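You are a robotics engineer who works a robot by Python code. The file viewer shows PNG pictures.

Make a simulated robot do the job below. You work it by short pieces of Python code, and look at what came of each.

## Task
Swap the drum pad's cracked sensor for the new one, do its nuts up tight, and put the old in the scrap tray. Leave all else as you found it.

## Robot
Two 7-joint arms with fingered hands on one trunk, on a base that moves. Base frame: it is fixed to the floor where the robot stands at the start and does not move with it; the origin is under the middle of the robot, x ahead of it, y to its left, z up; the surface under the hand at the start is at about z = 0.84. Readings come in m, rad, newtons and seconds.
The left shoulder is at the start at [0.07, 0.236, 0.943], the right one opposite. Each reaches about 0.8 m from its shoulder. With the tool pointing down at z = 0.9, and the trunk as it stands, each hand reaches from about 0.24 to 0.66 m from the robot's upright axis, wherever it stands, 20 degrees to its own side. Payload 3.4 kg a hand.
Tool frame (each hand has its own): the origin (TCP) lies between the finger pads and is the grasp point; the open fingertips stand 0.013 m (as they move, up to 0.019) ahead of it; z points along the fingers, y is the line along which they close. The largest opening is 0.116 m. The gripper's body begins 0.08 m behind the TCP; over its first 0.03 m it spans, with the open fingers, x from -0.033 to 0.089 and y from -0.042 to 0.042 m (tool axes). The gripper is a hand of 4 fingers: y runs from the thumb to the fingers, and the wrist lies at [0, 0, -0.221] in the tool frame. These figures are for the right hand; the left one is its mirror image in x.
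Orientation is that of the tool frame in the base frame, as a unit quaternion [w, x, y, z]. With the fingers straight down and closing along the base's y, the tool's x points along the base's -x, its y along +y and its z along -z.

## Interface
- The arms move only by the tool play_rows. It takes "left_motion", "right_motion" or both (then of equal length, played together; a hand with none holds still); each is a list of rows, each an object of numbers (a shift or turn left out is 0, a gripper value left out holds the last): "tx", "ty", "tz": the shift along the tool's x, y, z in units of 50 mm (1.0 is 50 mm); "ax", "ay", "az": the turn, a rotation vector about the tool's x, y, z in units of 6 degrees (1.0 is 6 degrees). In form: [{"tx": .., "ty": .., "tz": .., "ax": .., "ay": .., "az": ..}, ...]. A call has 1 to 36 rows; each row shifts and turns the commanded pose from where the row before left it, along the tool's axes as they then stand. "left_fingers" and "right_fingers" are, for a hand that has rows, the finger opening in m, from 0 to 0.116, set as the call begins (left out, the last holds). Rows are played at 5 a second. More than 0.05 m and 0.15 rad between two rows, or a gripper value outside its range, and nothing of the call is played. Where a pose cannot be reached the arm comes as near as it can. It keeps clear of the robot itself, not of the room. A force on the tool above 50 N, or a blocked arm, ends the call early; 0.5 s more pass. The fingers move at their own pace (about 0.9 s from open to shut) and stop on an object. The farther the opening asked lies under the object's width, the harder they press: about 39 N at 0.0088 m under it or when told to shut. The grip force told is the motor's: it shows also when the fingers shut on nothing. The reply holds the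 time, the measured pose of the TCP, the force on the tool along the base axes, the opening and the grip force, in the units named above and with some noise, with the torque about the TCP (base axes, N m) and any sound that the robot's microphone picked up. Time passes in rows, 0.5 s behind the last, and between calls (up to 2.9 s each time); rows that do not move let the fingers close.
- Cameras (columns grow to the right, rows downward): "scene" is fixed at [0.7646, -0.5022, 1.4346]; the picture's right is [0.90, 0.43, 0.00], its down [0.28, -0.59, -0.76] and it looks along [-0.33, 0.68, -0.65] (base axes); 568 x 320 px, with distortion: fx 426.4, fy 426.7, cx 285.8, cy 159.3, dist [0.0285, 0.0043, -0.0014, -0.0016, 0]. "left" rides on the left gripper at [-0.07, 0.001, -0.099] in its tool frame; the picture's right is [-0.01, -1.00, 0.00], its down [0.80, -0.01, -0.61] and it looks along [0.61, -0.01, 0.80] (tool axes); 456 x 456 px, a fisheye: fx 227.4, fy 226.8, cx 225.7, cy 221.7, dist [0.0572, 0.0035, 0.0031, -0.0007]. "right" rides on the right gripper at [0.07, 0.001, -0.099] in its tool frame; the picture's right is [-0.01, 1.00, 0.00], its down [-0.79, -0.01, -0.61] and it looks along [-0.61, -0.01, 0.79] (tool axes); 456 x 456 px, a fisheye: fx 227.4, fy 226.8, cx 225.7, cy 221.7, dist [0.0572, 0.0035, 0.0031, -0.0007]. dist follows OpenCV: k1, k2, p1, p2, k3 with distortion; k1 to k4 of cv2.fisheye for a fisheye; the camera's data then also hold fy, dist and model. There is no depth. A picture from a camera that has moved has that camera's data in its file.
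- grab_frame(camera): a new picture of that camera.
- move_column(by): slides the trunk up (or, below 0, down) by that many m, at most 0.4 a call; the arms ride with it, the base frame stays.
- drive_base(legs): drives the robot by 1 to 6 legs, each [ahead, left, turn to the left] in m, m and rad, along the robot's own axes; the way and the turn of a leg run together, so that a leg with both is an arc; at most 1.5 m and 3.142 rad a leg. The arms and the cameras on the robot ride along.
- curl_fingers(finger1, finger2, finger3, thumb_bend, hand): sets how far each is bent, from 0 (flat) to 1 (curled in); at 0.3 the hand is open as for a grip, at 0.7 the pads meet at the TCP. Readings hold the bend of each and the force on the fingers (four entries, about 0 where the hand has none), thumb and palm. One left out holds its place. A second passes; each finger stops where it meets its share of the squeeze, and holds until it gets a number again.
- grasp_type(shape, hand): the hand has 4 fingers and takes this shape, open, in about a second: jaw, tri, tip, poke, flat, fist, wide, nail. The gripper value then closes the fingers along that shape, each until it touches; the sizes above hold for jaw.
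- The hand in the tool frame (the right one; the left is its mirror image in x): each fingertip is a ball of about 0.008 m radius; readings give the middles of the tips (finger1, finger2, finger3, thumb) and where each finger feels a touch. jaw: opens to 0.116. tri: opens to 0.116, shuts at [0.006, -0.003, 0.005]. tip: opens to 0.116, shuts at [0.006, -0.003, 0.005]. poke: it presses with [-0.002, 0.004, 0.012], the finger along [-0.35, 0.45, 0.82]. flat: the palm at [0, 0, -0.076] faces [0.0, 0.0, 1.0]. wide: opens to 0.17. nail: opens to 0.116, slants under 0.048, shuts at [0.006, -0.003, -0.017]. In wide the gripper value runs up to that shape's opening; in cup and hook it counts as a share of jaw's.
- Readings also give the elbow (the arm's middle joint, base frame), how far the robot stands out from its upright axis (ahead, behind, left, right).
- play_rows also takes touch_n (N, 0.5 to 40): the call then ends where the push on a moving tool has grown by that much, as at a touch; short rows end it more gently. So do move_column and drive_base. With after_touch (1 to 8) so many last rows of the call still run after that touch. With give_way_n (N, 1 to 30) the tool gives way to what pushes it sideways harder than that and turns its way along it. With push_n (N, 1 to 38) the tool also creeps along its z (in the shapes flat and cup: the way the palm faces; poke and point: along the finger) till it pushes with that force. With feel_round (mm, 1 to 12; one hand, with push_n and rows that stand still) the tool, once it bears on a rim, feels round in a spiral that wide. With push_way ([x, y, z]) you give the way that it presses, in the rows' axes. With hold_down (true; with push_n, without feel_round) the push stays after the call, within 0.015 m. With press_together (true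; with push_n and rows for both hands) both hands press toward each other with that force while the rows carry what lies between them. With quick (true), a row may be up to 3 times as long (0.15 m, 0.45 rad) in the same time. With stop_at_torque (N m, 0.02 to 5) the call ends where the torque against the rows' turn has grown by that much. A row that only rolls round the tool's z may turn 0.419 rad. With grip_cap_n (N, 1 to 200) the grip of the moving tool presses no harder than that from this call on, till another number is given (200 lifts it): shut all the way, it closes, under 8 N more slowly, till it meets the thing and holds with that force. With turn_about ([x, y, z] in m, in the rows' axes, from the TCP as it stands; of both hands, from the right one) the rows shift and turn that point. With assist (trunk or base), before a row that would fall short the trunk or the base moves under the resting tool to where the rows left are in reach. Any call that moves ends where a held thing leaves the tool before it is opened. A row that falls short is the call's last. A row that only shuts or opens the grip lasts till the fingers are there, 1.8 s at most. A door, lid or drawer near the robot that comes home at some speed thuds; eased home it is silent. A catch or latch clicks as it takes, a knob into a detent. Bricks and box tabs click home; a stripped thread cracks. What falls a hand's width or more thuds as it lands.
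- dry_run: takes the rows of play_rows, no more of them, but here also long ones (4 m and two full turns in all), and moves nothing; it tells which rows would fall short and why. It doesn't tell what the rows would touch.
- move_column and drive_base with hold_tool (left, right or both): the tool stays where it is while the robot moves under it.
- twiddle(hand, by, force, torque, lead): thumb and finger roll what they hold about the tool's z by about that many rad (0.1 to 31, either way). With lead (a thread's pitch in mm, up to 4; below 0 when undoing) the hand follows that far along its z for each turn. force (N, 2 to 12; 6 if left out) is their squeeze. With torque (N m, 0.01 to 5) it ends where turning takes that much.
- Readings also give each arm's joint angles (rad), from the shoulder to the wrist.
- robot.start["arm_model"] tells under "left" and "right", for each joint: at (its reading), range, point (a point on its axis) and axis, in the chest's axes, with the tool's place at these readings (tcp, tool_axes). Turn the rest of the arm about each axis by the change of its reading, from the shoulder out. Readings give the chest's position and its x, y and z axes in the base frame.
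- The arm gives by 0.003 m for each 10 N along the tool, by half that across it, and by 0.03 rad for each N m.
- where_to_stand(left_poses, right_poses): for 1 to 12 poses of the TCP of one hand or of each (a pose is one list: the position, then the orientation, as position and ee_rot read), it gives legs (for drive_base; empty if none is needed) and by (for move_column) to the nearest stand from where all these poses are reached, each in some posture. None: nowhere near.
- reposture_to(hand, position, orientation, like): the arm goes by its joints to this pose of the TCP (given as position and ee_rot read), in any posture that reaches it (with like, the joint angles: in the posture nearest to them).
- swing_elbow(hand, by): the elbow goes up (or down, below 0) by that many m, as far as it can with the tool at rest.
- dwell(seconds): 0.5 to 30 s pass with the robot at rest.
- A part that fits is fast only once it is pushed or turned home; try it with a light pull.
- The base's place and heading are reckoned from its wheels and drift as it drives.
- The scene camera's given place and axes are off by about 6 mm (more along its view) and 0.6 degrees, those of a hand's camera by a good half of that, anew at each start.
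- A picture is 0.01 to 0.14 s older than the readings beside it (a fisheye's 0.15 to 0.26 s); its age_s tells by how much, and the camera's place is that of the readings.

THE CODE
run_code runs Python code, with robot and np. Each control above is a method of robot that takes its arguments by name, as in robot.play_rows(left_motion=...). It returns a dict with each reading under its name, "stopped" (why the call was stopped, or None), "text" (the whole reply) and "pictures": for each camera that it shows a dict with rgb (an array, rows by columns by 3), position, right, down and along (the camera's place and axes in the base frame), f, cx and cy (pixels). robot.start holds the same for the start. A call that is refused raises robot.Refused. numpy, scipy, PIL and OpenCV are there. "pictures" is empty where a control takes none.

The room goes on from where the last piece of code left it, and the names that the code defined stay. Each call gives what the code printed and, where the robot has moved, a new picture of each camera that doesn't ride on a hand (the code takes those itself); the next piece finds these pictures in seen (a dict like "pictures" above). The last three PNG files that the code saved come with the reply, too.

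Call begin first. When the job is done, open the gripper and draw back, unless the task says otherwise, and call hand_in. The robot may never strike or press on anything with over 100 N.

Request:
begin()

```text
The code runs in /workdir/runs/start0.
time_s: 0.0
left_position: [0.4196, 0.1666, 1.0074]
left_ee_rot: [-0.001, 0.0, 1.0, -0.001]
left_force: [-0.7, -1.4, 0.2]
left_torque: [-0.02, 0.02, -0.04]
left_opening: 0.1156
left_grasp_force: 0.1
left_shape: jaw
left_bend: [0.3, 0.3, 0.3, 0.3]
left_finger forces: [0.0, 0.0, 0.0, 0.0, 0.0, 0.0]
left_fingertips: [[-0.0195, 0.0658, 0.0049], [0.0191, 0.0655, 0.0047], [0.019, -0.0662, 0.0041], [-0.0191, -0.0658, 0.005]]
left_joint angles: [2.227, 0.661, -1.527, 1.534, -1.03, 2.011, -0.564]
left_elbow: [0.2536, 0.3806, 1.0875]
right_position: [0.429, -0.2021, 1.0549]
right_ee_rot: [-0.001, 0.0, 1.0, 0.0]
right_force: [-0.1, 0.1, 0.1]
right_torque: [0.0, -0.02, 0.01]
right_opening: 0.1159
right_grasp_force: 0.0
right_shape: jaw
right_bend: [0.3, 0.3, 0.3, 0.3]
right_finger forces: [0.0, 0.1, 0.1, 0.0, 0.1, 0.0]
right_fingertips: [[0.019, 0.0662, 0.0046], [-0.0194, 0.0653, 0.0047], [-0.0196, -0.0667, 0.0048], [0.0187, -0.0661, 0.0042]]
right_joint angles: [2.512, 0.616, -1.859, 1.333, -0.883, 2.011, 2.334]
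right_elbow: [0.2177, -0.3734, 1.1327]
trunk travel left (down, up): [-0.45, 0.49]
robot x, y, heading: [0.0005, -0.0008, -0.002]
stands out: [0.516, 0.263, 0.448, 0.444]
chest position: [0.0027, -0.0003, 0.9438]
chest axes: [[1.0, 0.0, -0.0026], [0.0, 1.0, 0.0], [0.0026, 0.0, 1.0]]
at 0 s; pictures: scene
```

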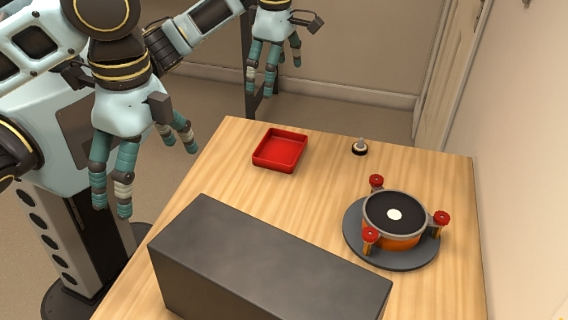

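```python
from PIL import Image
import cv2, json
print(robot.start.keys())
def save(p,name,scale=1):
    im=Image.fromarray(np.asarray(p['rgb']).astype(np.uint8))
    if scale!=1: im=im.resize((int(im.width*scale),int(im.height*scale)),Image.LANCZOS)
    im.save(name)
r=robot.grab_frame(camera='scene'); print(r.keys()); 
ps=r['pictures']['scene']; print({k:v for k,v in ps.items() if k!='rgb'})
save(ps,'scene.png',2.5)
pl=robot.grab_frame(camera='left')['pictures']['left']; save(pl,'left.png',2)
pr=robot.grab_frame(camera='right')['pictures']['right']; save(pr,'right.png',2)
print({k:v for k,v in pl.items() if k!='rgb'})
print(robot.start['arm_model'])
```

```text
dict_keys(['stopped', 'text', 'time_s', 'left_position', 'left_ee_rot', 'left_force', 'left_torque', 'left_opening', 'left_grasp_force', 'left_shape', 'left_bend', 'left_finger forces', 'left_fingertips', 'left_joint angles', 'left_elbow', 'right_position', 'right_ee_rot', 'right_force', 'right_torque', 'right_opening', 'right_grasp_force', 'right_shape', 'right_bend', 'right_finger forces', 'right_fingertips', 'right_joint angles', 'right_elbow', 'trunk travel left (down, up)', 'robot x, y, heading', 'stands out', 'chest position', 'chest axes', 'pictures', 'arm_model'])
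dict_keys(['stopped', 'text', 'taken', 'pictures'])
{'position': array([ 0.7646, -0.5022,  1.4346]), 'right': array([0.9025, 0.4308, 0.    ]), 'down': array([ 0.2807, -0.588 , -0.7586]), 'along': array([-0.3268,  0.6846, -0.6515]), 'f': 426.4, 'cx': 285.8, 'cy': 159.3, 'fy': 426.7, 'dist': array([ 0.0285,  0.0043, -0.0014, -0.0016,  0.    ]), 'model': 'radial', 'age_s': 0.118}
{'position': array([0.4906, 0.1672, 1.1044]), 'right': array([ 0.0072, -1.    ,  0.0014]), 'down': array([-0.7933, -0.0049,  0.6088]), 'along': array([-0.6088, -0.0056, -0.7933]), 'f': 227.4, 'cx': 225.7, 'cy': 221.7, 'fy': 226.8, 'dist': array([ 0.0572,  0.0035,  0.0031, -0.0007]), 'model': 'fisheye', 'age_s': 0.174}
{'left': {'at': [2.22756, 0.66183, -1.52769, 1.53432, -1.03062, 2.01027, -0.56304], 'range': [[-1.15192, 2.96706], [-0.40143, 2.56563], [-2.56563, 2.56563], [0.03491, 2.51327], [-2.86234, 2.86234], [-2.00713, 2.00713], [-3.00197, 3.00197]], 'point': [[0.0676, 0.1692, 0.0003], [0.0676, 0.2361, 0.0003], [0.1187, 0.2866, 0.0399], [0.2513, 0.3816, 0.1442], [0.3154, 0.3257, 0.1991], [0.4147, 0.1678, 0.2874], [0.415, 0.1678, 0.2324]], 'axis': [[0.0, -1.0, 0.0], [-0.6126, 0.0, 0.7904], [-0.6235, -0.6145, -0.4833], [0.633, -0.034, -0.7734], [-0.4813, 0.7652, -0.4276], [0.8456, 0.5339, 0.0035], [-0.0042, 0.0, 1.0]], 'slides': [False, False, False, False, False, False, False], 'tcp': [0.4157, 0.1678, 0.066], 'tool_axes': [[-1.0, -0.0001, -0.0042], [-0.0001, 1.0, 0.0], [0.0042, 0.0, -1.0]]}, 'right': {'at': [2.51118, 0.61558, -1.85912, 1.33343, -0.88261, 2.01044, 2.33333], 'range': [[-1.15192, 2.96706], [-0.40143, 2.56563], [-2.56563, 2.56563], [0.03491, 2.51327], [-2.86234, 2.86234], [-2.00713, 2.00713], [-3.00197, 3.00197]], 'point': [[0.0676, -0.1691, 0.0003], [0.0676, -0.236, 0.0003], [0.1069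, -0.2834, 0.0545], [0.2147, -0.3715, 0.189], [0.2877, -0.3322, 0.2472], [0.4224, -0.2032, 0.3356], [0.4226, -0.2032, 0.2806]], 'axis': [[0.0, -1.0, 0.0], [0.8093, 0.0, -0.5874], [0.4796, -0.5774, 0.6608], [-0.6794, 0.2322, 0.6961], [0.6525, 0.625, 0.4284], [-0.6907, 0.7231, -0.003], [0.0042, -0.0001, -1.0]], 'slides': [False, False, False, False, False, False, False], 'tcp': [0.4233, -0.2032, 0.1142], 'tool_axes': [[-1.0, 0.0, -0.0042], [0.0, 1.0, -0.0001], [0.0042, -0.0001, -1.0]]}}
at 0 s; pictures: scene.png, left.png, right.png
```

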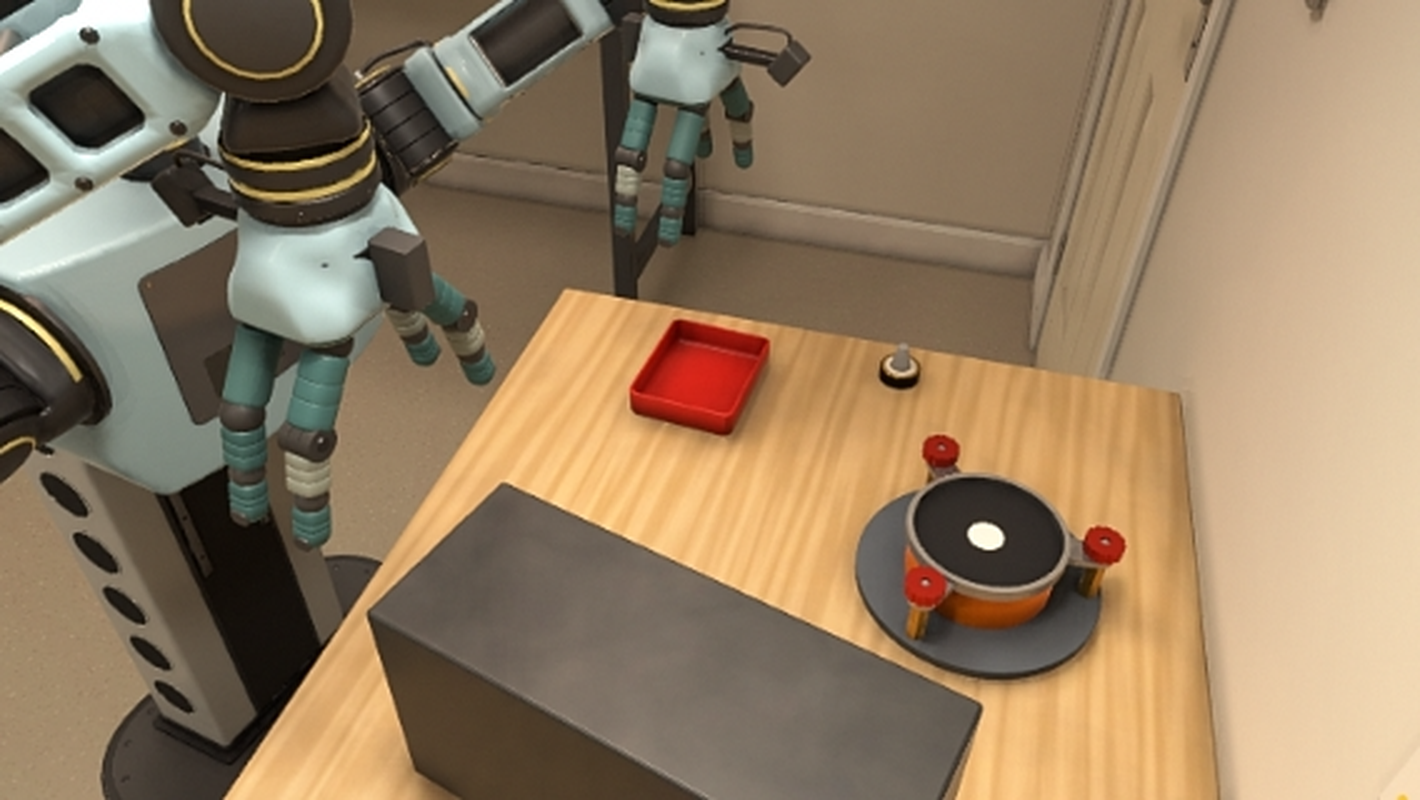

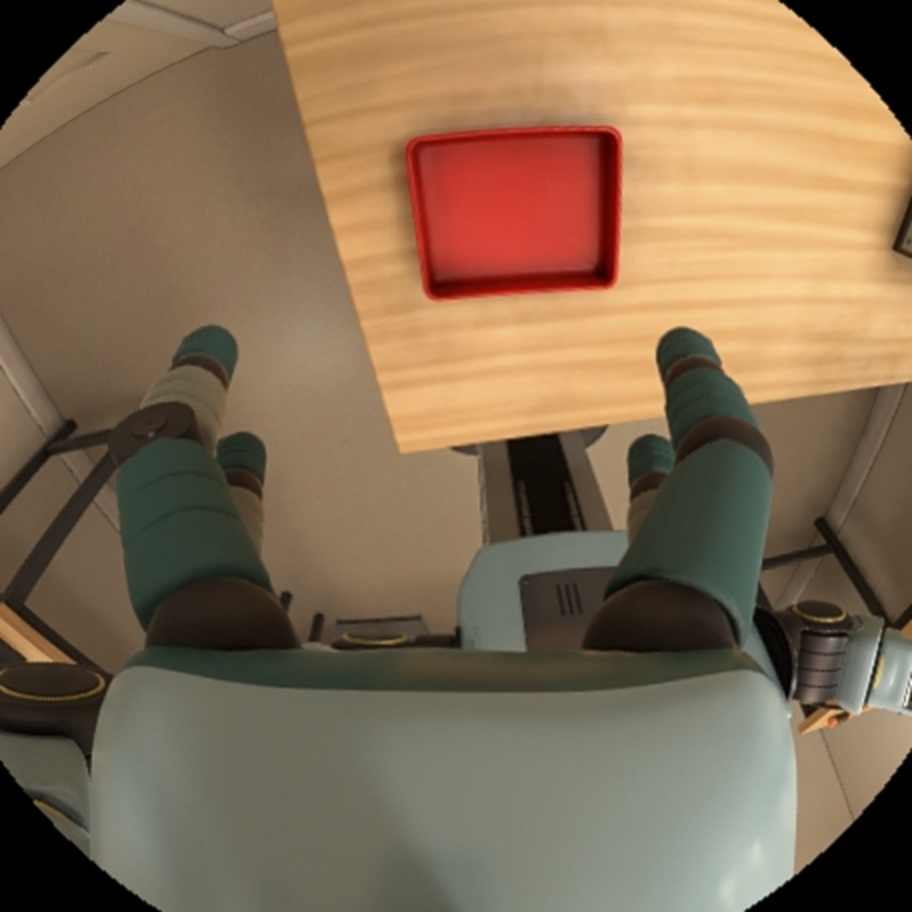

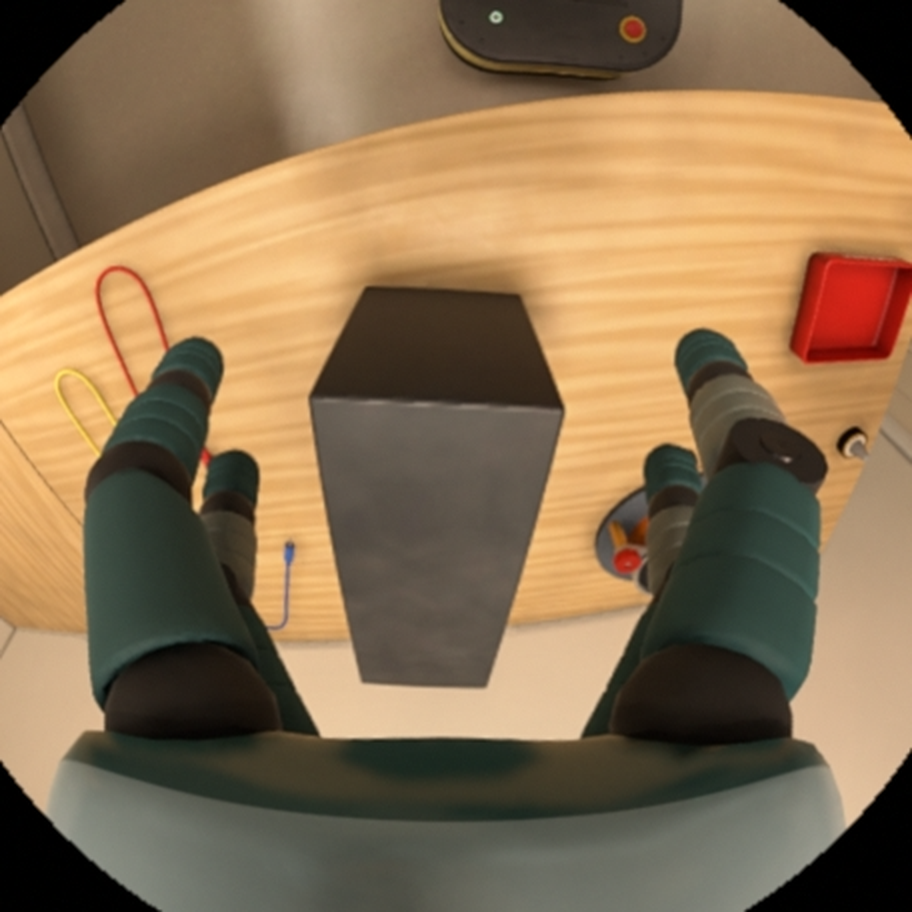

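```python
from scipy.spatial.transform import Rotation as Rot
np.set_printoptions(precision=4,suppress=True)
def Kmat(p): return np.array([[p['f'],0,p['cx']],[0,p.get('fy',p['f']),p['cy']],[0,0,1.]])
def Rcam(p): return np.array([p['right'],p['down'],p['along']])
def ray(p,u,v):
    pts=np.array([[[u,v]]],dtype=np.float64)
    if p['model']=='fisheye':
        x=(u-p['cx'])/p['f']; y=(v-p['cy'])/p['fy']; td=np.hypot(x,y); k=p['dist']; t=td
        for i in range(20):
            t=td/(1+k[0]*t**2+k[1]*t**4+k[2]*t**6+k[3]*t**8)
        d=np.array([x/max(td,1e-9)*np.sin(t),y/max(td,1e-9)*np.sin(t),np.cos(t)])
    else:
        n=cv2.undistortPoints(pts,Kmat(p),np.array(p['dist']))[0,0]; d=np.array([n[0],n[1],1.]); d/=np.linalg.norm(d)
    return Rcam(p).T@d
def hit(p,u,v,z):
    d=ray(p,u,v); o=np.array(p['position']); return o+d*(z-o[2])/d[2]
def proj(p,X):
    X=np.atleast_2d(X); c=(X-np.array(p['position']))@Rcam(p).T
    if p['model']=='fisheye':
        r=np.hypot(c[:,0],c[:,1]); t=np.arctan2(r,c[:,2]); k=p['dist']
        td=t*(1+k[0]*t**2+k[1]*t**4+k[2]*t**6+k[3]*t**8); s=td/np.maximum(r,1e-9)
        return np.c_[p['cx']+p['f']*c[:,0]*s,p['cy']+p['fy']*c[:,1]*s]
    else:
        return cv2.projectPoints(c.reshape(-1,1,3),np.zeros(3),np.zeros(3),Kmat(p),np.array(p['dist']))[0].reshape(-1,2)
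def tri(obs):
    A=np.zeros((3,3));b=np.zeros(3)
    for p,u,v in obs:
        d=ray(p,u,v);M=np.eye(3)-np.outer(d,d);A+=M;b+=M@np.array(p['position'])
    X=np.linalg.solve(A,b)
    return X,[float(np.linalg.norm(proj(p,X)[0]-[u,v]).round(1)) for p,u,v in obs]
def crop(p,name,u0,v0,u1,v1,s=6):
    im=Image.fromarray(np.asarray(p['rgb']).astype(np.uint8)).crop((u0,v0,u1,v1))
    im=im.resize((im.width*s,im.height*s),Image.BICUBIC); im.save(name)
def s2(u,v,s): return (u+0.5)/s-0.5,(v+0.5)/s-0.5
for nm,u,v,z in [('tray c',700,378,0.84),('sensor',900,376,0.84),('base',978,578,0.845),('corner',566,290,.84),('corner2',1180,393,.84),('boxb',416,770,.84)]:
    print(nm,hit(ps,*s2(u,v,2.5),z))
print(tri([(ps,*s2(566,290,2.5)),(pl,*s2(400,452,2))]))
print(tri([(ps,*s2(505,483,2.5)),(pr,*s2(563,408,2))]))
print(tri([(ps,*s2(370,612,2.5)),(pr,*s2(311,398,2))]))
print(tri([(ps,*s2(981,706,2.5)),(pr,*s2(487,686,2))]))
print(tri([(ps,*s2(925,583,2.5)),(pr,*s2(628,562,2))]))
crop(ps,'c1.png',330,160,470,280,7)
crop(ps,'c2.png',335,125,385,170,14)
```

```text
tray c [0.4421 0.1423 0.84  ]
sensor [0.5994 0.2204 0.84  ]
base [0.7211 0.0218 0.845 ]
corner [0.2659 0.2065 0.84  ]
corner2 [0.8232 0.3013 0.84  ]
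boxb [ 0.4515 -0.2674  0.84  ]
(array([0.2719, 0.2043, 0.8387]), [2.3, 3.6])
(array([ 0.4636, -0.1555,  0.9909]), [0.8, 1.3])
(array([ 0.4559, -0.2642,  0.9922]), [1.6, 2.2])
(array([ 0.7541, -0.1774,  0.9876]), [3.2, 2.1])
(array([ 0.6954, -0.04  ,  0.8978]), [1.9, 1.5])
at 0 s; pictures: c1.png, c2.png
```

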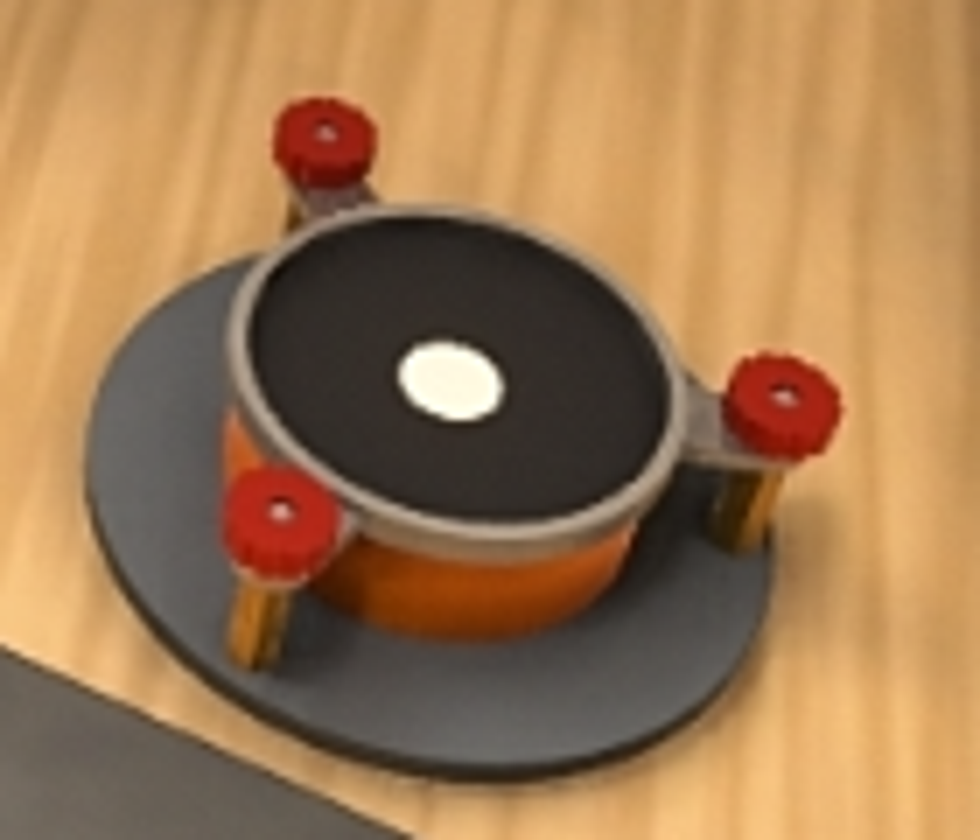

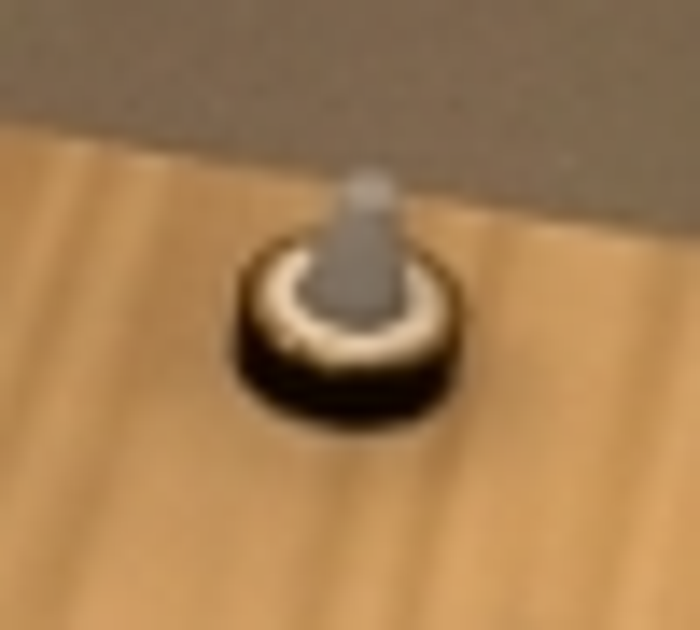

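```python
for z in [0.05,0.15,0.25]:
    print(z,[hit(pr,*s2(u,v,2),z) for u,v in [(560,70),(440,10),(680,10),(490,68),(650,65)]])
print('edge',[hit(pr,*s2(u,v,2),0.84) for u,v in [(10,290),(200,190),(456,115),(700,92),(900,103)]])
print('far edge',[hit(ps,*s2(u,v,2.5),0.84) for u,v in [(1180,393),(1200,600),(1220,790)]])
print('wall foot',[hit(ps,*s2(u,v,2.5),0.0) for u,v in [(1035,300),(1035,350),(1100,375)]])
nuts0=[hit(ps,330+(u+.5)/7-.5,160+(v+.5)/7-.5,0.898) for u,v in [(326,131),(785,395),(281,510)]]
print(nuts0, np.mean(nuts0,0), hit(ps,330+451/7-.5,160+381/7-.5,0.89))
def quat(yaw):
    R=Rot.from_euler('z',yaw,degrees=True)*Rot.from_quat([0,1,0,0])
    q=R.as_quat(); return [q[3],q[0],q[1],q[2]]
for yaw in [0,90,-90,180]:
    poses=[list(n)+quat(yaw) for n in nuts0]+[[0.6,0.22,0.86]+quat(yaw),[0.44,0.14,0.87]+quat(yaw)]
    poses=[[float(x) for x in p] for p in poses]
    print(yaw,robot.where_to_stand(left_poses=poses)['text'])
```

```text
0.05 [array([0.1908, 0.0327, 0.05  ]), array([ 0.0658, -0.2228,  0.05  ]), array([0.0134, 0.2995, 0.05  ]), array([ 0.1947, -0.1185,  0.05  ]), array([0.1539, 0.2368, 0.05  ])]
0.15 [array([0.206 , 0.0115, 0.15  ]), array([ 0.0923, -0.2208,  0.15  ]), array([0.0447, 0.2541, 0.15  ]), array([ 0.2096, -0.126 ,  0.15  ]), array([0.1725, 0.1971, 0.15  ])]
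0.25 [array([ 0.2213, -0.0097,  0.25  ]), array([ 0.1189, -0.2189,  0.25  ]), array([0.076 , 0.2088, 0.25  ]), array([ 0.2244, -0.1335,  0.25  ]), array([0.1911, 0.1574, 0.25  ])]
edge [array([ 0.4189, -0.6009,  0.84  ]), array([ 0.3747, -0.376 ,  0.84  ]), array([ 0.3422, -0.1987,  0.84  ]), array([ 0.3122, -0.04  ,  0.84  ]), array([0.2742, 0.1411, 0.84  ])]
far edge [array([0.8232, 0.3013, 0.84  ]), array([0.8654, 0.0739, 0.84  ]), array([ 0.8927, -0.0708,  0.84  ])]
wall foot [array([0.5611, 1.6397, 0.    ]), array([0.6035, 1.4527, 0.    ]), array([0.7465, 1.4257, 0.    ])]
[array([0.6682, 0.0848, 0.898 ]), array([0.7929, 0.0427, 0.898 ]), array([ 0.6951, -0.0431,  0.898 ])] [0.7188 0.0281 0.898 ] [0.7194 0.0205 0.89  ]
0 legs: [[0.225, -0.3, 0.0], [0.0, 0.0, -0.262]]
by: 0.1
90 legs: [[0.225, -0.3, 0.0], [0.0, 0.0, -0.262]]
by: 0.1
-90 legs: [[0.225, -0.3, 0.0], [0.0, 0.0, -0.262]]
by: 0.1
180 legs: [[0.225, -0.3, 0.0], [0.0, 0.0, -0.262]]
by: 0.1
at 0 s; pictures: scene
```

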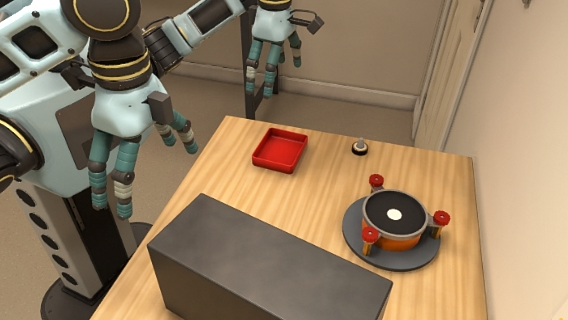

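```python
S=dict(robot.start)
def upd(r):
    for k,v in r.items():
        if k not in('pictures','text'): S[k]=v
    return r
def pose(h):
    q=S[h+'_ee_rot']; return np.array(S[h+'_position'],float),Rot.from_quat([q[1],q[2],q[3],q[0]])
def Rdown(yaw): return Rot.from_euler('z',yaw,degrees=True)*Rot.from_quat([0,1,0,0])
def mkrows(p0,R0,p1,R1,step=0.03,astep=0.12,nmin=1):
    dR=(R0.inv()*R1).as_rotvec(); dp=np.array(p1)-p0
    n=int(max(nmin,np.ceil(np.linalg.norm(dp)/step),np.ceil(np.linalg.norm(dR)/astep)))
    rows=[];R=R0
    for i in range(n):
        t=R.inv().apply(dp/n)/0.05; a=np.degrees(dR/n)/6
        rows.append(dict(tx=float(t[0]),ty=float(t[1]),tz=float(t[2]),ax=float(a[0]),ay=float(a[1]),az=float(a[2])))
        R=R*Rot.from_rotvec(dR/n)
    return rows
def brief(r,h='left'):
    p,R=pose(h); x=R.apply([-1,0,0]); z=R.apply([0,0,1])
    print(f"t={S['time_s']} {h} p={p} yaw={np.degrees(np.arctan2(x[1],x[0])):.1f} z={z.round(3)} F={S[h+'_force']} T={S[h+'_torque']} open={S[h+'_opening']} grip={S[h+'_grasp_force']} stop={r.get('stopped')}")
    std=set(['time_s','trunk travel left (down, up)','robot x, y, heading','stands out','chest position','chest axes'])
    for l in r['text'].split('\n'):
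        k=l.split(':')[0]
        if k in std or k.startswith('left_') or k.startswith('right_') : continue
        print('   |',l)
def move(h,p1=None,R1=None,d=None,fingers=None,step=0.03,astep=0.12,dry=False,quiet=False,pad=0,**kw):
    p0,R0=pose(h)
    if p1 is None: p1=p0+(np.array(d) if d is not None else 0)
    if R1 is None: R1=R0
    rows=mkrows(p0,R0,np.array(p1,float),R1,step,astep)+[{'tx':0.0}]*pad
    if dry:
        print(robot.dry_run(**{h+'_motion':rows[:36]})['text']); return
    for i in range(0,len(rows),36):
        a={h+'_motion':rows[i:i+36]}
        if fingers is not None: a[h+'_fingers']=fingers
        r=upd(robot.play_rows(**a,**kw))
        if r['stopped']: break
    if not quiet: brief(r,h)
    return r
def cam(c): return robot.grab_frame(camera=c)['pictures'][c]
Rlook=Rot.from_euler('z',25,degrees=True)*Rot.from_euler('y',-25,degrees=True)*Rdown(0)
print(Rlook.apply([0,0,1]),Rlook.apply([-0.61,0,0.79]))
move('right',[0.22,-0.45,0.85],Rlook,dry=True)
move('right',[0.22,-0.45,1.0],Rlook,dry=True)
move('right',[0.24,-0.45,0.7],Rlook,dry=True)
```

```text
[ 0.383   0.1786 -0.9063] [ 0.8036  0.3747 -0.4582]
every row is in reach
right fingertips at the last pose, as now bent (base frame): [[0.178, -0.398, 0.838], [0.209, -0.383, 0.854], [0.264, -0.503, 0.854], [0.233, -0.517, 0.838]]
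right hand would fall short: row 6, 7, 8, 9, 10, 11 (row 6: joint 1, 6 at its end (1 is at the shoulder); short by 0.022 m and 0.035 rad; another posture of the arm reaches the last pose; with assist the robot looks for a place from which the rows are in reach)
right fingertips at the last pose, as now bent (base frame): [[0.177, -0.398, 0.988], [0.208, -0.383, 1.004], [0.264, -0.503, 1.004], [0.233, -0.517, 0.988]]
every row is in reach
right fingertips at the last pose, as now bent (base frame): [[0.197, -0.398, 0.688], [0.229, -0.383, 0.704], [0.284, -0.503, 0.704], [0.253, -0.517, 0.688]]
at 0 s; pictures: scene
```

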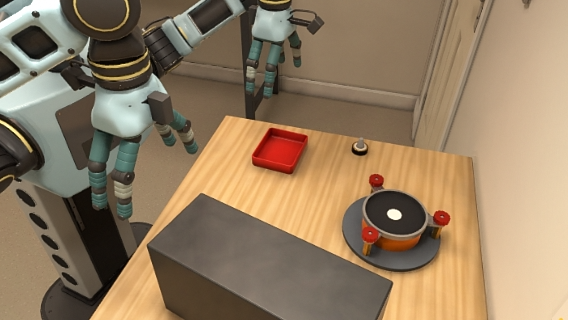

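```python
r=move('right',[0.34,-0.30,1.04])
r=move('right',[0.25,-0.42,0.92])
r=move('right',[0.23,-0.45,0.72],Rlook)
pr=cam('right'); save(pr,'right.png',2)
```

```text
t=1.6 right p=[ 0.3424 -0.2972  1.0417] yaw=0.0 z=[-0.002  0.002 -1.   ] F=[0.0, -0.3, -0.2] T=[-0.01, 0.01, 0.02] open=0.1159 grip=0.1 stop=None
   | right hand out of reach, approached as far as the arm can: row 5 (row 5: joint 1, 6 at its end (1 is at the shoulder); short by 0.005 m and 0.0 rad)
   | right joints allow a turn about the tool's z of: [0.698, -5.236]
t=2.9 right p=[ 0.3414 -0.3     1.038 ] yaw=0.0 z=[-0.002  0.    -1.   ] F=[-0.1, 0.0, 0.2] T=[-0.01, 0.03, 0.01] open=0.1159 grip=0.0 stop=None
   | right hand out of reach, approached as far as the arm can: row 1 (row 1: joint 1, 6 at its end (1 is at the shoulder); short by 0.024 m and 0.0 rad)
   | right joints allow a turn about the tool's z of: [0.698, -5.236]
t=4.0 right p=[ 0.3231 -0.325   0.9781] yaw=4.3 z=[ 0.079  0.023 -0.997] F=[0.5, -0.1, -0.5] T=[-0.02, 0.0, 0.01] open=0.1159 grip=0.0 stop=None
   | right hand out of reach, approached as far as the arm can: row 3 (row 3: joint 1, 6 at its end (1 is at the shoulder); short by 0.017 m and 0.035 rad)
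   | right joints allow a turn about the tool's z of: [0.698, -5.236]
at 4 s; pictures: scene, right.png
```

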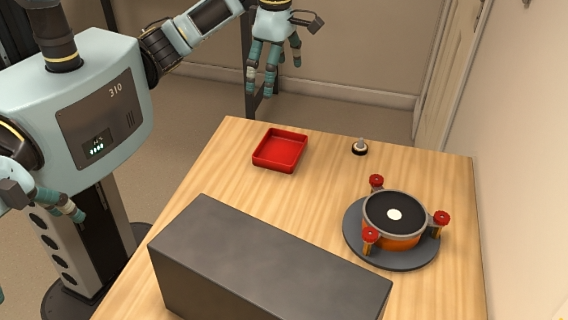

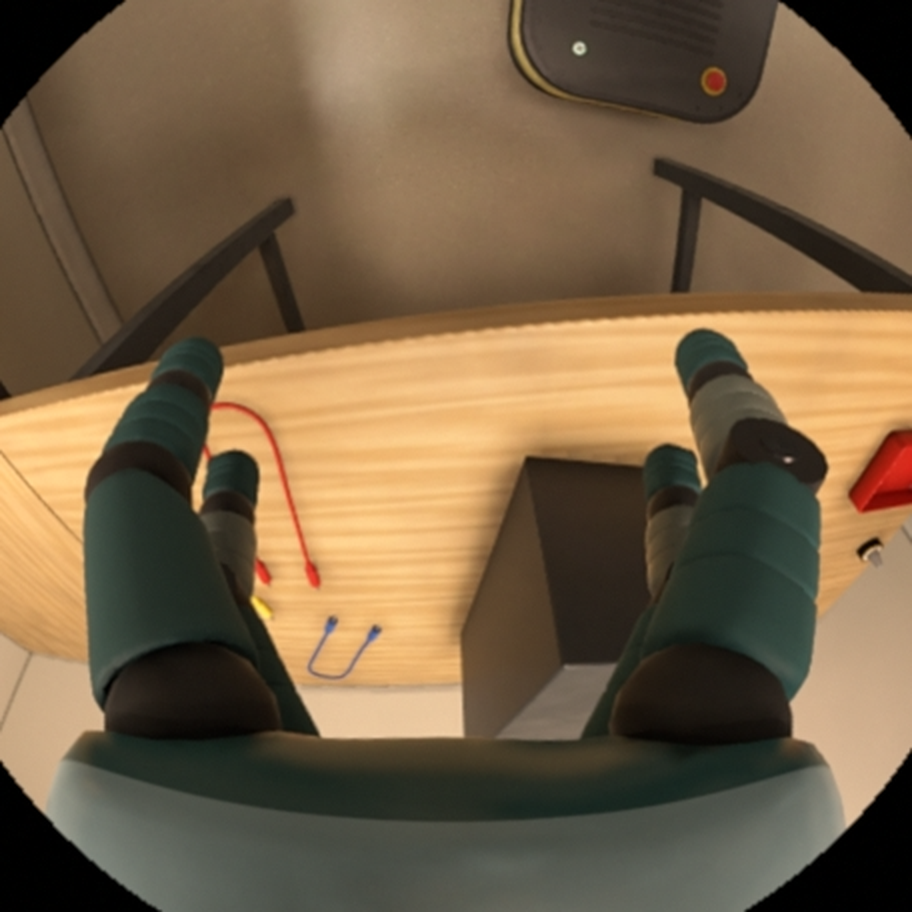

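```python
print('feet',[hit(pr,*s2(u,v,2),0.0) for u,v in [(655,160),(655,176),(290,200),(296,212)]])
for z in (0.15,0.25): print('base',z,[hit(pr,*s2(u,v,2),z) for u,v in [(512,0),(510,50),(545,92),(620,108),(700,122),(750,100),(772,20)]])
print('box',[hit(pr,*s2(u,v,2),0.84) for u,v in [(527,458),(461,632)]])
print(S['stands out'],S['right_elbow'],S['right_joint angles'])
```

```text
feet [array([0.3071, 0.1571, 0.    ]), array([0.3441, 0.1663, 0.    ]), array([ 0.4676, -0.6708,  0.    ]), array([ 0.4969, -0.6585,  0.    ])]
base 0.15 [array([ 0.0491, -0.2261,  0.15  ]), array([ 0.1398, -0.2207,  0.15  ]), array([ 0.2079, -0.1496,  0.15  ]), array([ 0.2129, -0.004 ,  0.15  ]), array([0.2018, 0.1659, 0.15  ]), array([0.128 , 0.2654, 0.15  ]), array([-0.043 ,  0.2736,  0.15  ])]
base 0.25 [array([ 0.0702, -0.2376,  0.25  ]), array([ 0.1511, -0.2328,  0.25  ]), array([ 0.2119, -0.1694,  0.25  ]), array([ 0.2163, -0.0396,  0.25  ]), array([0.2064, 0.1118, 0.25  ]), array([0.1406, 0.2005, 0.25  ]), array([-0.0118,  0.2079,  0.25  ])]
box [array([ 0.4621, -0.2595,  0.84  ]), array([ 0.7495, -0.2828,  0.84  ])]
[0.517, 0.263, 0.446, 0.564] [0.1035, -0.4928, 1.0351] [2.983, 1.293, -2.208, 2.009, -0.962, 2.009, 2.244]
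at 4 s; pictures: none, as the robot has not moved
```

```python
r=upd(robot.move_column(by=0.2)); brief(r,'left'); brief(r,'right'); print(S['chest position'])
ps=cam('scene'); save(ps,'scene.png',2.5)
pl=cam('left'); save(pl,'left.png',2)
```

```text
t=7.0 left p=[0.4211 0.1665 1.2058] yaw=-0.0 z=[-0.002 -0.002 -1.   ] F=[0.0, -0.2, 0.0] T=[-0.02, -0.03, 0.01] open=0.1156 grip=0.1 stop=None
t=7.0 right p=[ 0.3215 -0.3272  1.177 ] yaw=4.4 z=[ 0.077  0.025 -0.997] F=[0.0, 0.3, 0.2] T=[0.03, 0.0, 0.01] open=0.1159 grip=0.0 stop=None
[0.0024, -0.0013, 1.1413]
at 7 s; pictures: scene, scene.png, left.png
```

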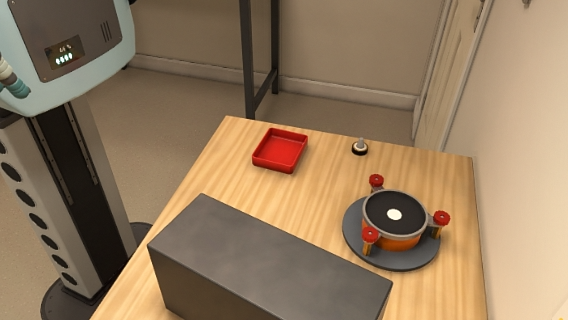

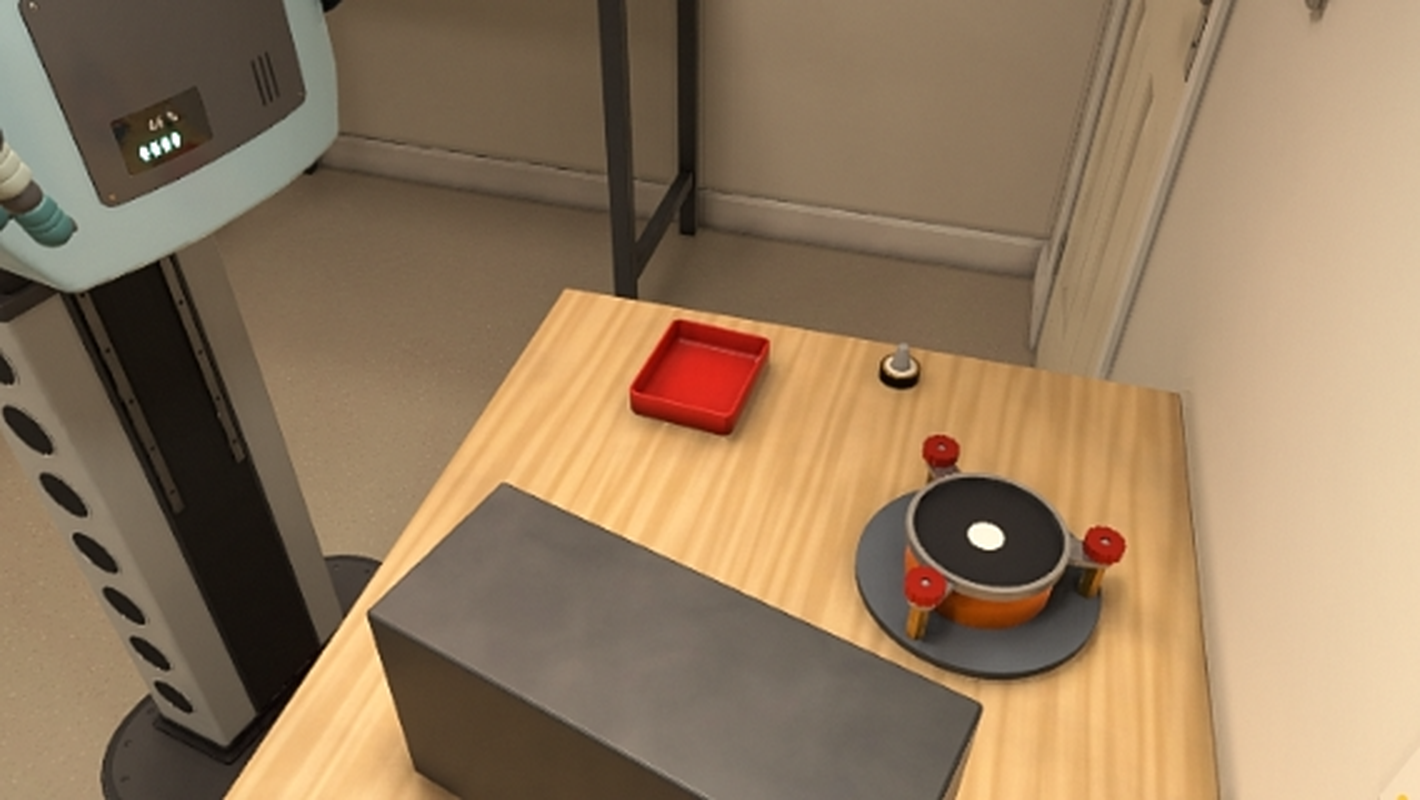

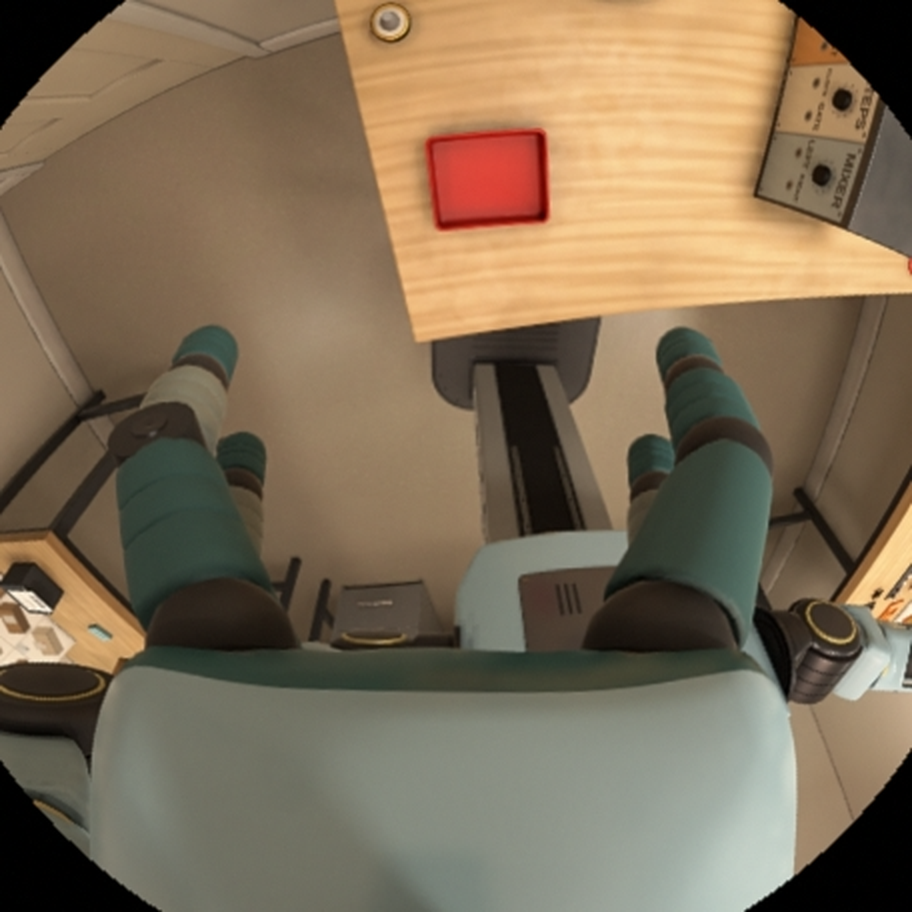

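```python
print('col',tri([(ps,*s2(225,752,2.5)),(pl,*s2(556,365,2))]))
def hity(p,u,v,y):
    d=ray(p,u,v); o=np.array(p['position']); return o+d*(y-o[1])/d[1]
print('plate',tri([(ps,*s2(304,97,2.5)),(pl,*s2(518,573,2))]))
for y in (-0.13,-0.1): print(hity(ps,*s2(78,292,2.5),y))
print('sensor',tri([(ps,*s2(903,347,2.5)),(pl,*s2(389,16,2))]))
AM=robot.start['arm_model']
def fk(h,q):
    m=AM[h]; R=Rot.identity(); t=np.zeros(3); pts=[]
    for i in range(7):
        a=R.apply(m['axis'][i]); c=R.apply(m['point'][i])+t; pts.append(c)
        D=Rot.from_rotvec(a*(q[i]-m['at'][i])); R=D*R; t=D.apply(t-c)+c
    return R.apply(m['tcp'])+t, R*Rot.from_matrix(np.array(m['tool_axes']).T), pts
p,R,_=fk('right',S['right_joint angles']); print(p+S['chest position'],S['right_position'])
from scipy.optimize import least_squares
def ik(h,p,R,q0,chest,head=0):
    C=Rot.from_euler('z',head); pl_=C.inv().apply(np.array(p)-chest); Rl=C.inv()*R
    rg=np.array(AM[h]['range']); mid=rg.mean(1); hw=(rg[:,1]-rg[:,0])/2
    def f(q):
        a,B,_=fk(h,q); return np.r_[(a-pl_)*100,(B*Rl.inv()).as_rotvec()*30,0.1*((q-mid)/hw)**3]
    s=least_squares(f,np.clip(q0,rg[:,0]+.01,rg[:,1]-.01),bounds=(rg[:,0],rg[:,1]),max_nfev=40)
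    e=f(s.x); return s.x,np.linalg.norm(e[:3])/100,np.min(hw-abs(s.x-mid))
q0=np.array(S['left_joint angles'])
for base in [(0.25,-0.2,1.14),(0.25,-0.2,1.2),(0.28,-0.25,1.18)]:
    print(base)
    for p in [(0.793,0.043,0.9),(0.793,0.043,1.0),(0.6,0.22,0.85),(0.44,0.14,0.87),(0.44,0.14,0.97),(0.52,-0.02,0.85)]:
        q,e,mg=ik('left',p,Rdown(0),q0,np.array(base),0.0); print('  ',p,q.round(2),round(e,4),round(mg,2))
```

```text
col (array([-0.0618, -0.1145,  0.2596]), [4.6, 2.5])
plate (array([0.1163, 0.0963, 1.043 ]), [5.9, 5.4])
[ 0.0891 -0.13    0.9952]
[ 0.0347 -0.1     0.9598]
sensor (array([0.5994, 0.2188, 0.8735]), [0.4, 0.4])
[ 0.3191 -0.327   1.1794] [0.3215, -0.3272, 1.177]
(0.25, -0.2, 1.14)
   (0.793, 0.043, 0.9) [ 1.63  0.76 -1.73  1.42 -1.51  1.47 -0.92] 0.0 0.54
   (0.793, 0.043, 1.0) [ 1.89  0.73 -1.81  1.38 -1.33  1.6  -0.95] 0.0 0.41
   (0.6, 0.22, 0.85) [ 0.82  1.69 -1.09  2.07 -1.63  1.3  -1.16] 0.0 0.44
   (0.44, 0.14, 0.87) [ 1.23  2.05 -1.58  2.51 -1.63  1.31 -1.12] 0.0438 0.0
   (0.44, 0.14, 0.97) [ 1.82  2.05 -1.5   2.51 -1.3   1.87 -1.07] 0.0447 0.0
   (0.52, -0.02, 0.85) [ 1.2   1.12 -1.52  2.51 -1.88  1.54 -0.18] 0.009 0.0
(0.25, -0.2, 1.2)
   (0.793, 0.043, 0.9) [ 1.47  0.74 -1.68  1.38 -1.61  1.39 -0.93] 0.0 0.62
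   (0.793, 0.043, 1.0) [ 1.74  0.76 -1.76  1.42 -1.44  1.52 -0.92] 0.0 0.49
   (0.6, 0.22, 0.85) [ 0.43  1.62 -0.88  2.   -1.73  1.15 -1.14] 0.0 0.51
   (0.44, 0.14, 0.87) [ 0.78  1.96 -1.49  2.51 -1.9   0.98 -0.92] 0.0288 0.0
   (0.44, 0.14, 0.97) [ 1.5   2.08 -1.58  2.51 -1.5   1.56 -1.14] 0.0478 0.0
   (0.52, -0.02, 0.85) [ 1.17  1.11 -1.74  2.47 -2.1   1.39 -0.15] 0.0 0.05
(0.28, -0.25, 1.18)
   (0.793, 0.043, 0.9) [ 1.5   0.95 -1.66  1.55 -1.61  1.43 -0.96] 0.0 0.58
   (0.793, 0.043, 1.0) [ 1.8   0.95 -1.75  1.56 -1.44  1.57 -0.97] 0.0 0.43
   (0.6, 0.22, 0.85) [ 0.84  1.78 -1.29  2.   -1.62  1.11 -1.32] 0.0 0.51
   (0.44, 0.14, 0.87) [ 0.86  2.27 -1.59  2.51 -1.72  0.89 -1.29] 0.0234 0.0
   (0.44, 0.14, 0.97) [ 1.66  2.41 -1.57  2.51 -1.48  1.7  -1.45] 0.0356 0.0
   (0.52, -0.02, 0.85) [ 0.93  1.35 -1.47  2.51 -2.04  1.4  -0.37] 0.0216 0.0
at 7 s; pictures: none, as the robot has not moved
```

```python
r=upd(robot.move_column(by=0.03))
r=upd(robot.drive_base(legs=[[0,-0.29,0]])); brief(r); print(S['robot x, y, heading'])
if not r['stopped']:
    r=upd(robot.drive_base(legs=[[0.21,0,0]])); brief(r); brief(r,'right'); print(S['robot x, y, heading'],S['chest position'])
pl=cam('left'); save(pl,'left.png',2)
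pr=cam('right'); save(pr,'right.png',2)
```

```text
t=10.0 left p=[ 0.4193 -0.1256  1.237 ] yaw=-0.1 z=[-0.004  0.004 -1.   ] F=[-0.8, -0.4, -0.2] T=[0.04, -0.02, 0.03] open=0.1156 grip=0.0 stop=None
[-0.0001, -0.2909, -0.0]
t=12.8 left p=[ 0.6321 -0.1236  1.2369] yaw=-0.1 z=[-0.002  0.    -1.   ] F=[0.0, 0.2, 1.1] T=[-0.02, 0.03, 0.02] open=0.1156 grip=0.0 stop=None
t=12.8 right p=[ 0.5314 -0.6158  1.2083] yaw=4.3 z=[ 0.079  0.025 -0.997] F=[-1.0, 0.3, -0.5] T=[-0.01, -0.02, 0.0] open=0.1159 grip=0.1 stop=None
[0.2117, -0.2903, -0.004] [0.2124, -0.2892, 1.1712]
at 13 s; pictures: scene, left.png, right.png
```

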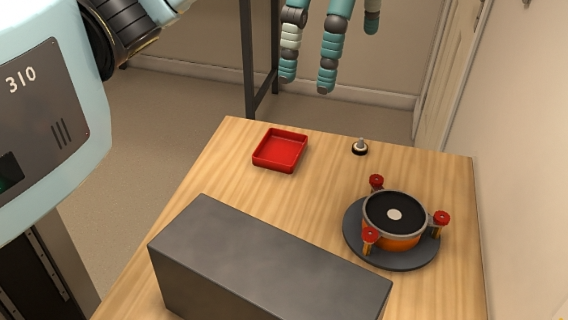

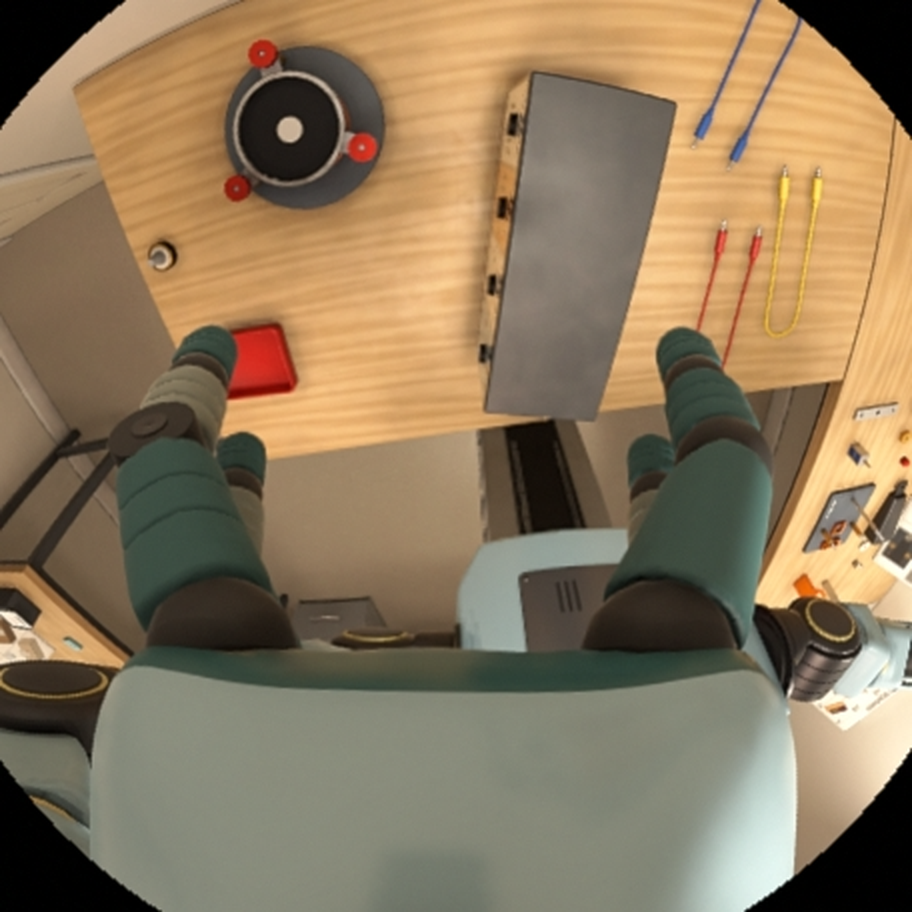

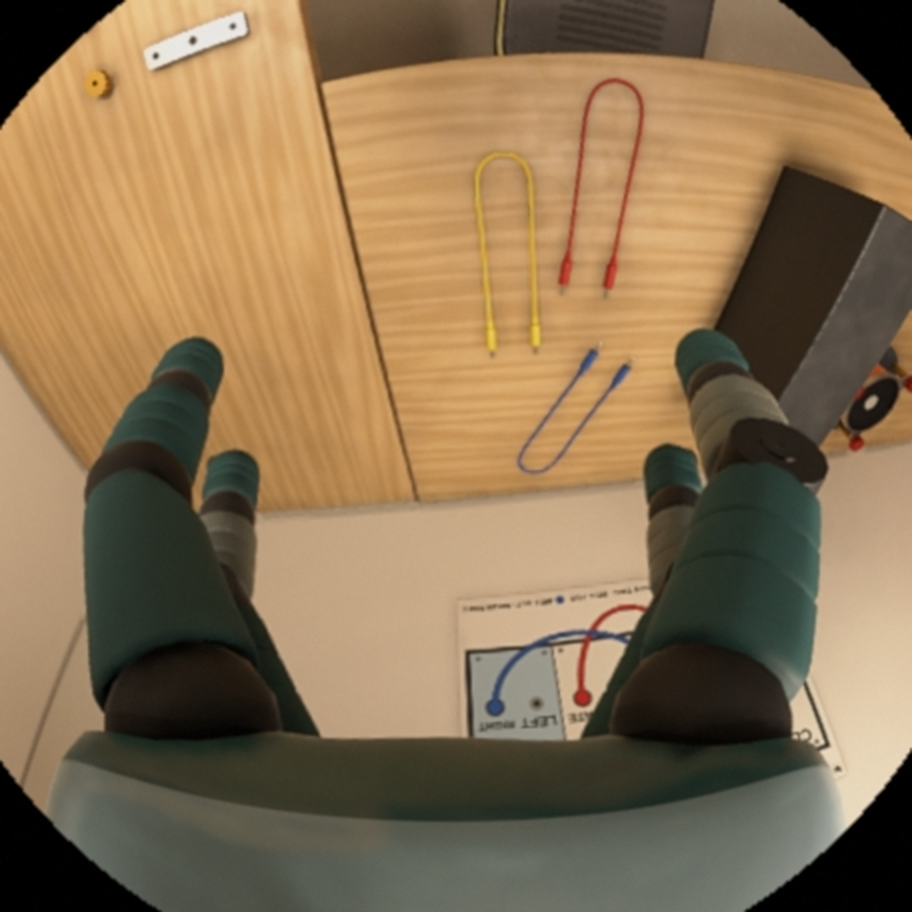

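```python
def short(r): return 'out of reach' in r['text']
move('left',[0.68,0.03,1.10],Rdown(90),dry=True)
r=move('left',[0.68,0.03,1.10],Rdown(90))
if not short(r): r=move('left',[0.72,0.03,0.99],Rdown(90))
print(S['left_joint angles'],S['left_elbow'])
pl=cam('left'); save(pl,'left.png',2); views=[(pl,pose('left'))]
ps=cam('scene'); save(ps,'scene.png',2.5)
```

```text
every row is in reach
left fingertips at the last pose, as now bent (base frame): [[0.613, 0.05, 1.095], [0.613, 0.012, 1.095], [0.745, 0.012, 1.095], [0.745, 0.05, 1.095]]
t=16.7 left p=[0.6798 0.0307 1.1004] yaw=89.8 z=[ 0.004  0.001 -1.   ] F=[-0.2, 0.0, -0.2] T=[0.0, -0.01, -0.02] open=0.1156 grip=0.0 stop=None
   | left joints allow a turn about the tool's z of: [3.491, -2.443]
t=18.0 left p=[0.7188 0.0301 0.9912] yaw=90.2 z=[-0.004  0.001 -1.   ] F=[-0.3, -0.4, 1.0] T=[-0.01, -0.01, -0.01] open=0.1156 grip=0.1 stop=None
   | left joints allow a turn about the tool's z of: [3.491, -2.443]
[2.101, 0.965, -2.157, 1.593, -1.279, 1.435, 0.529] [0.4434, 0.1562, 1.2479]
at 18 s; pictures: scene, left.png, scene.png
```

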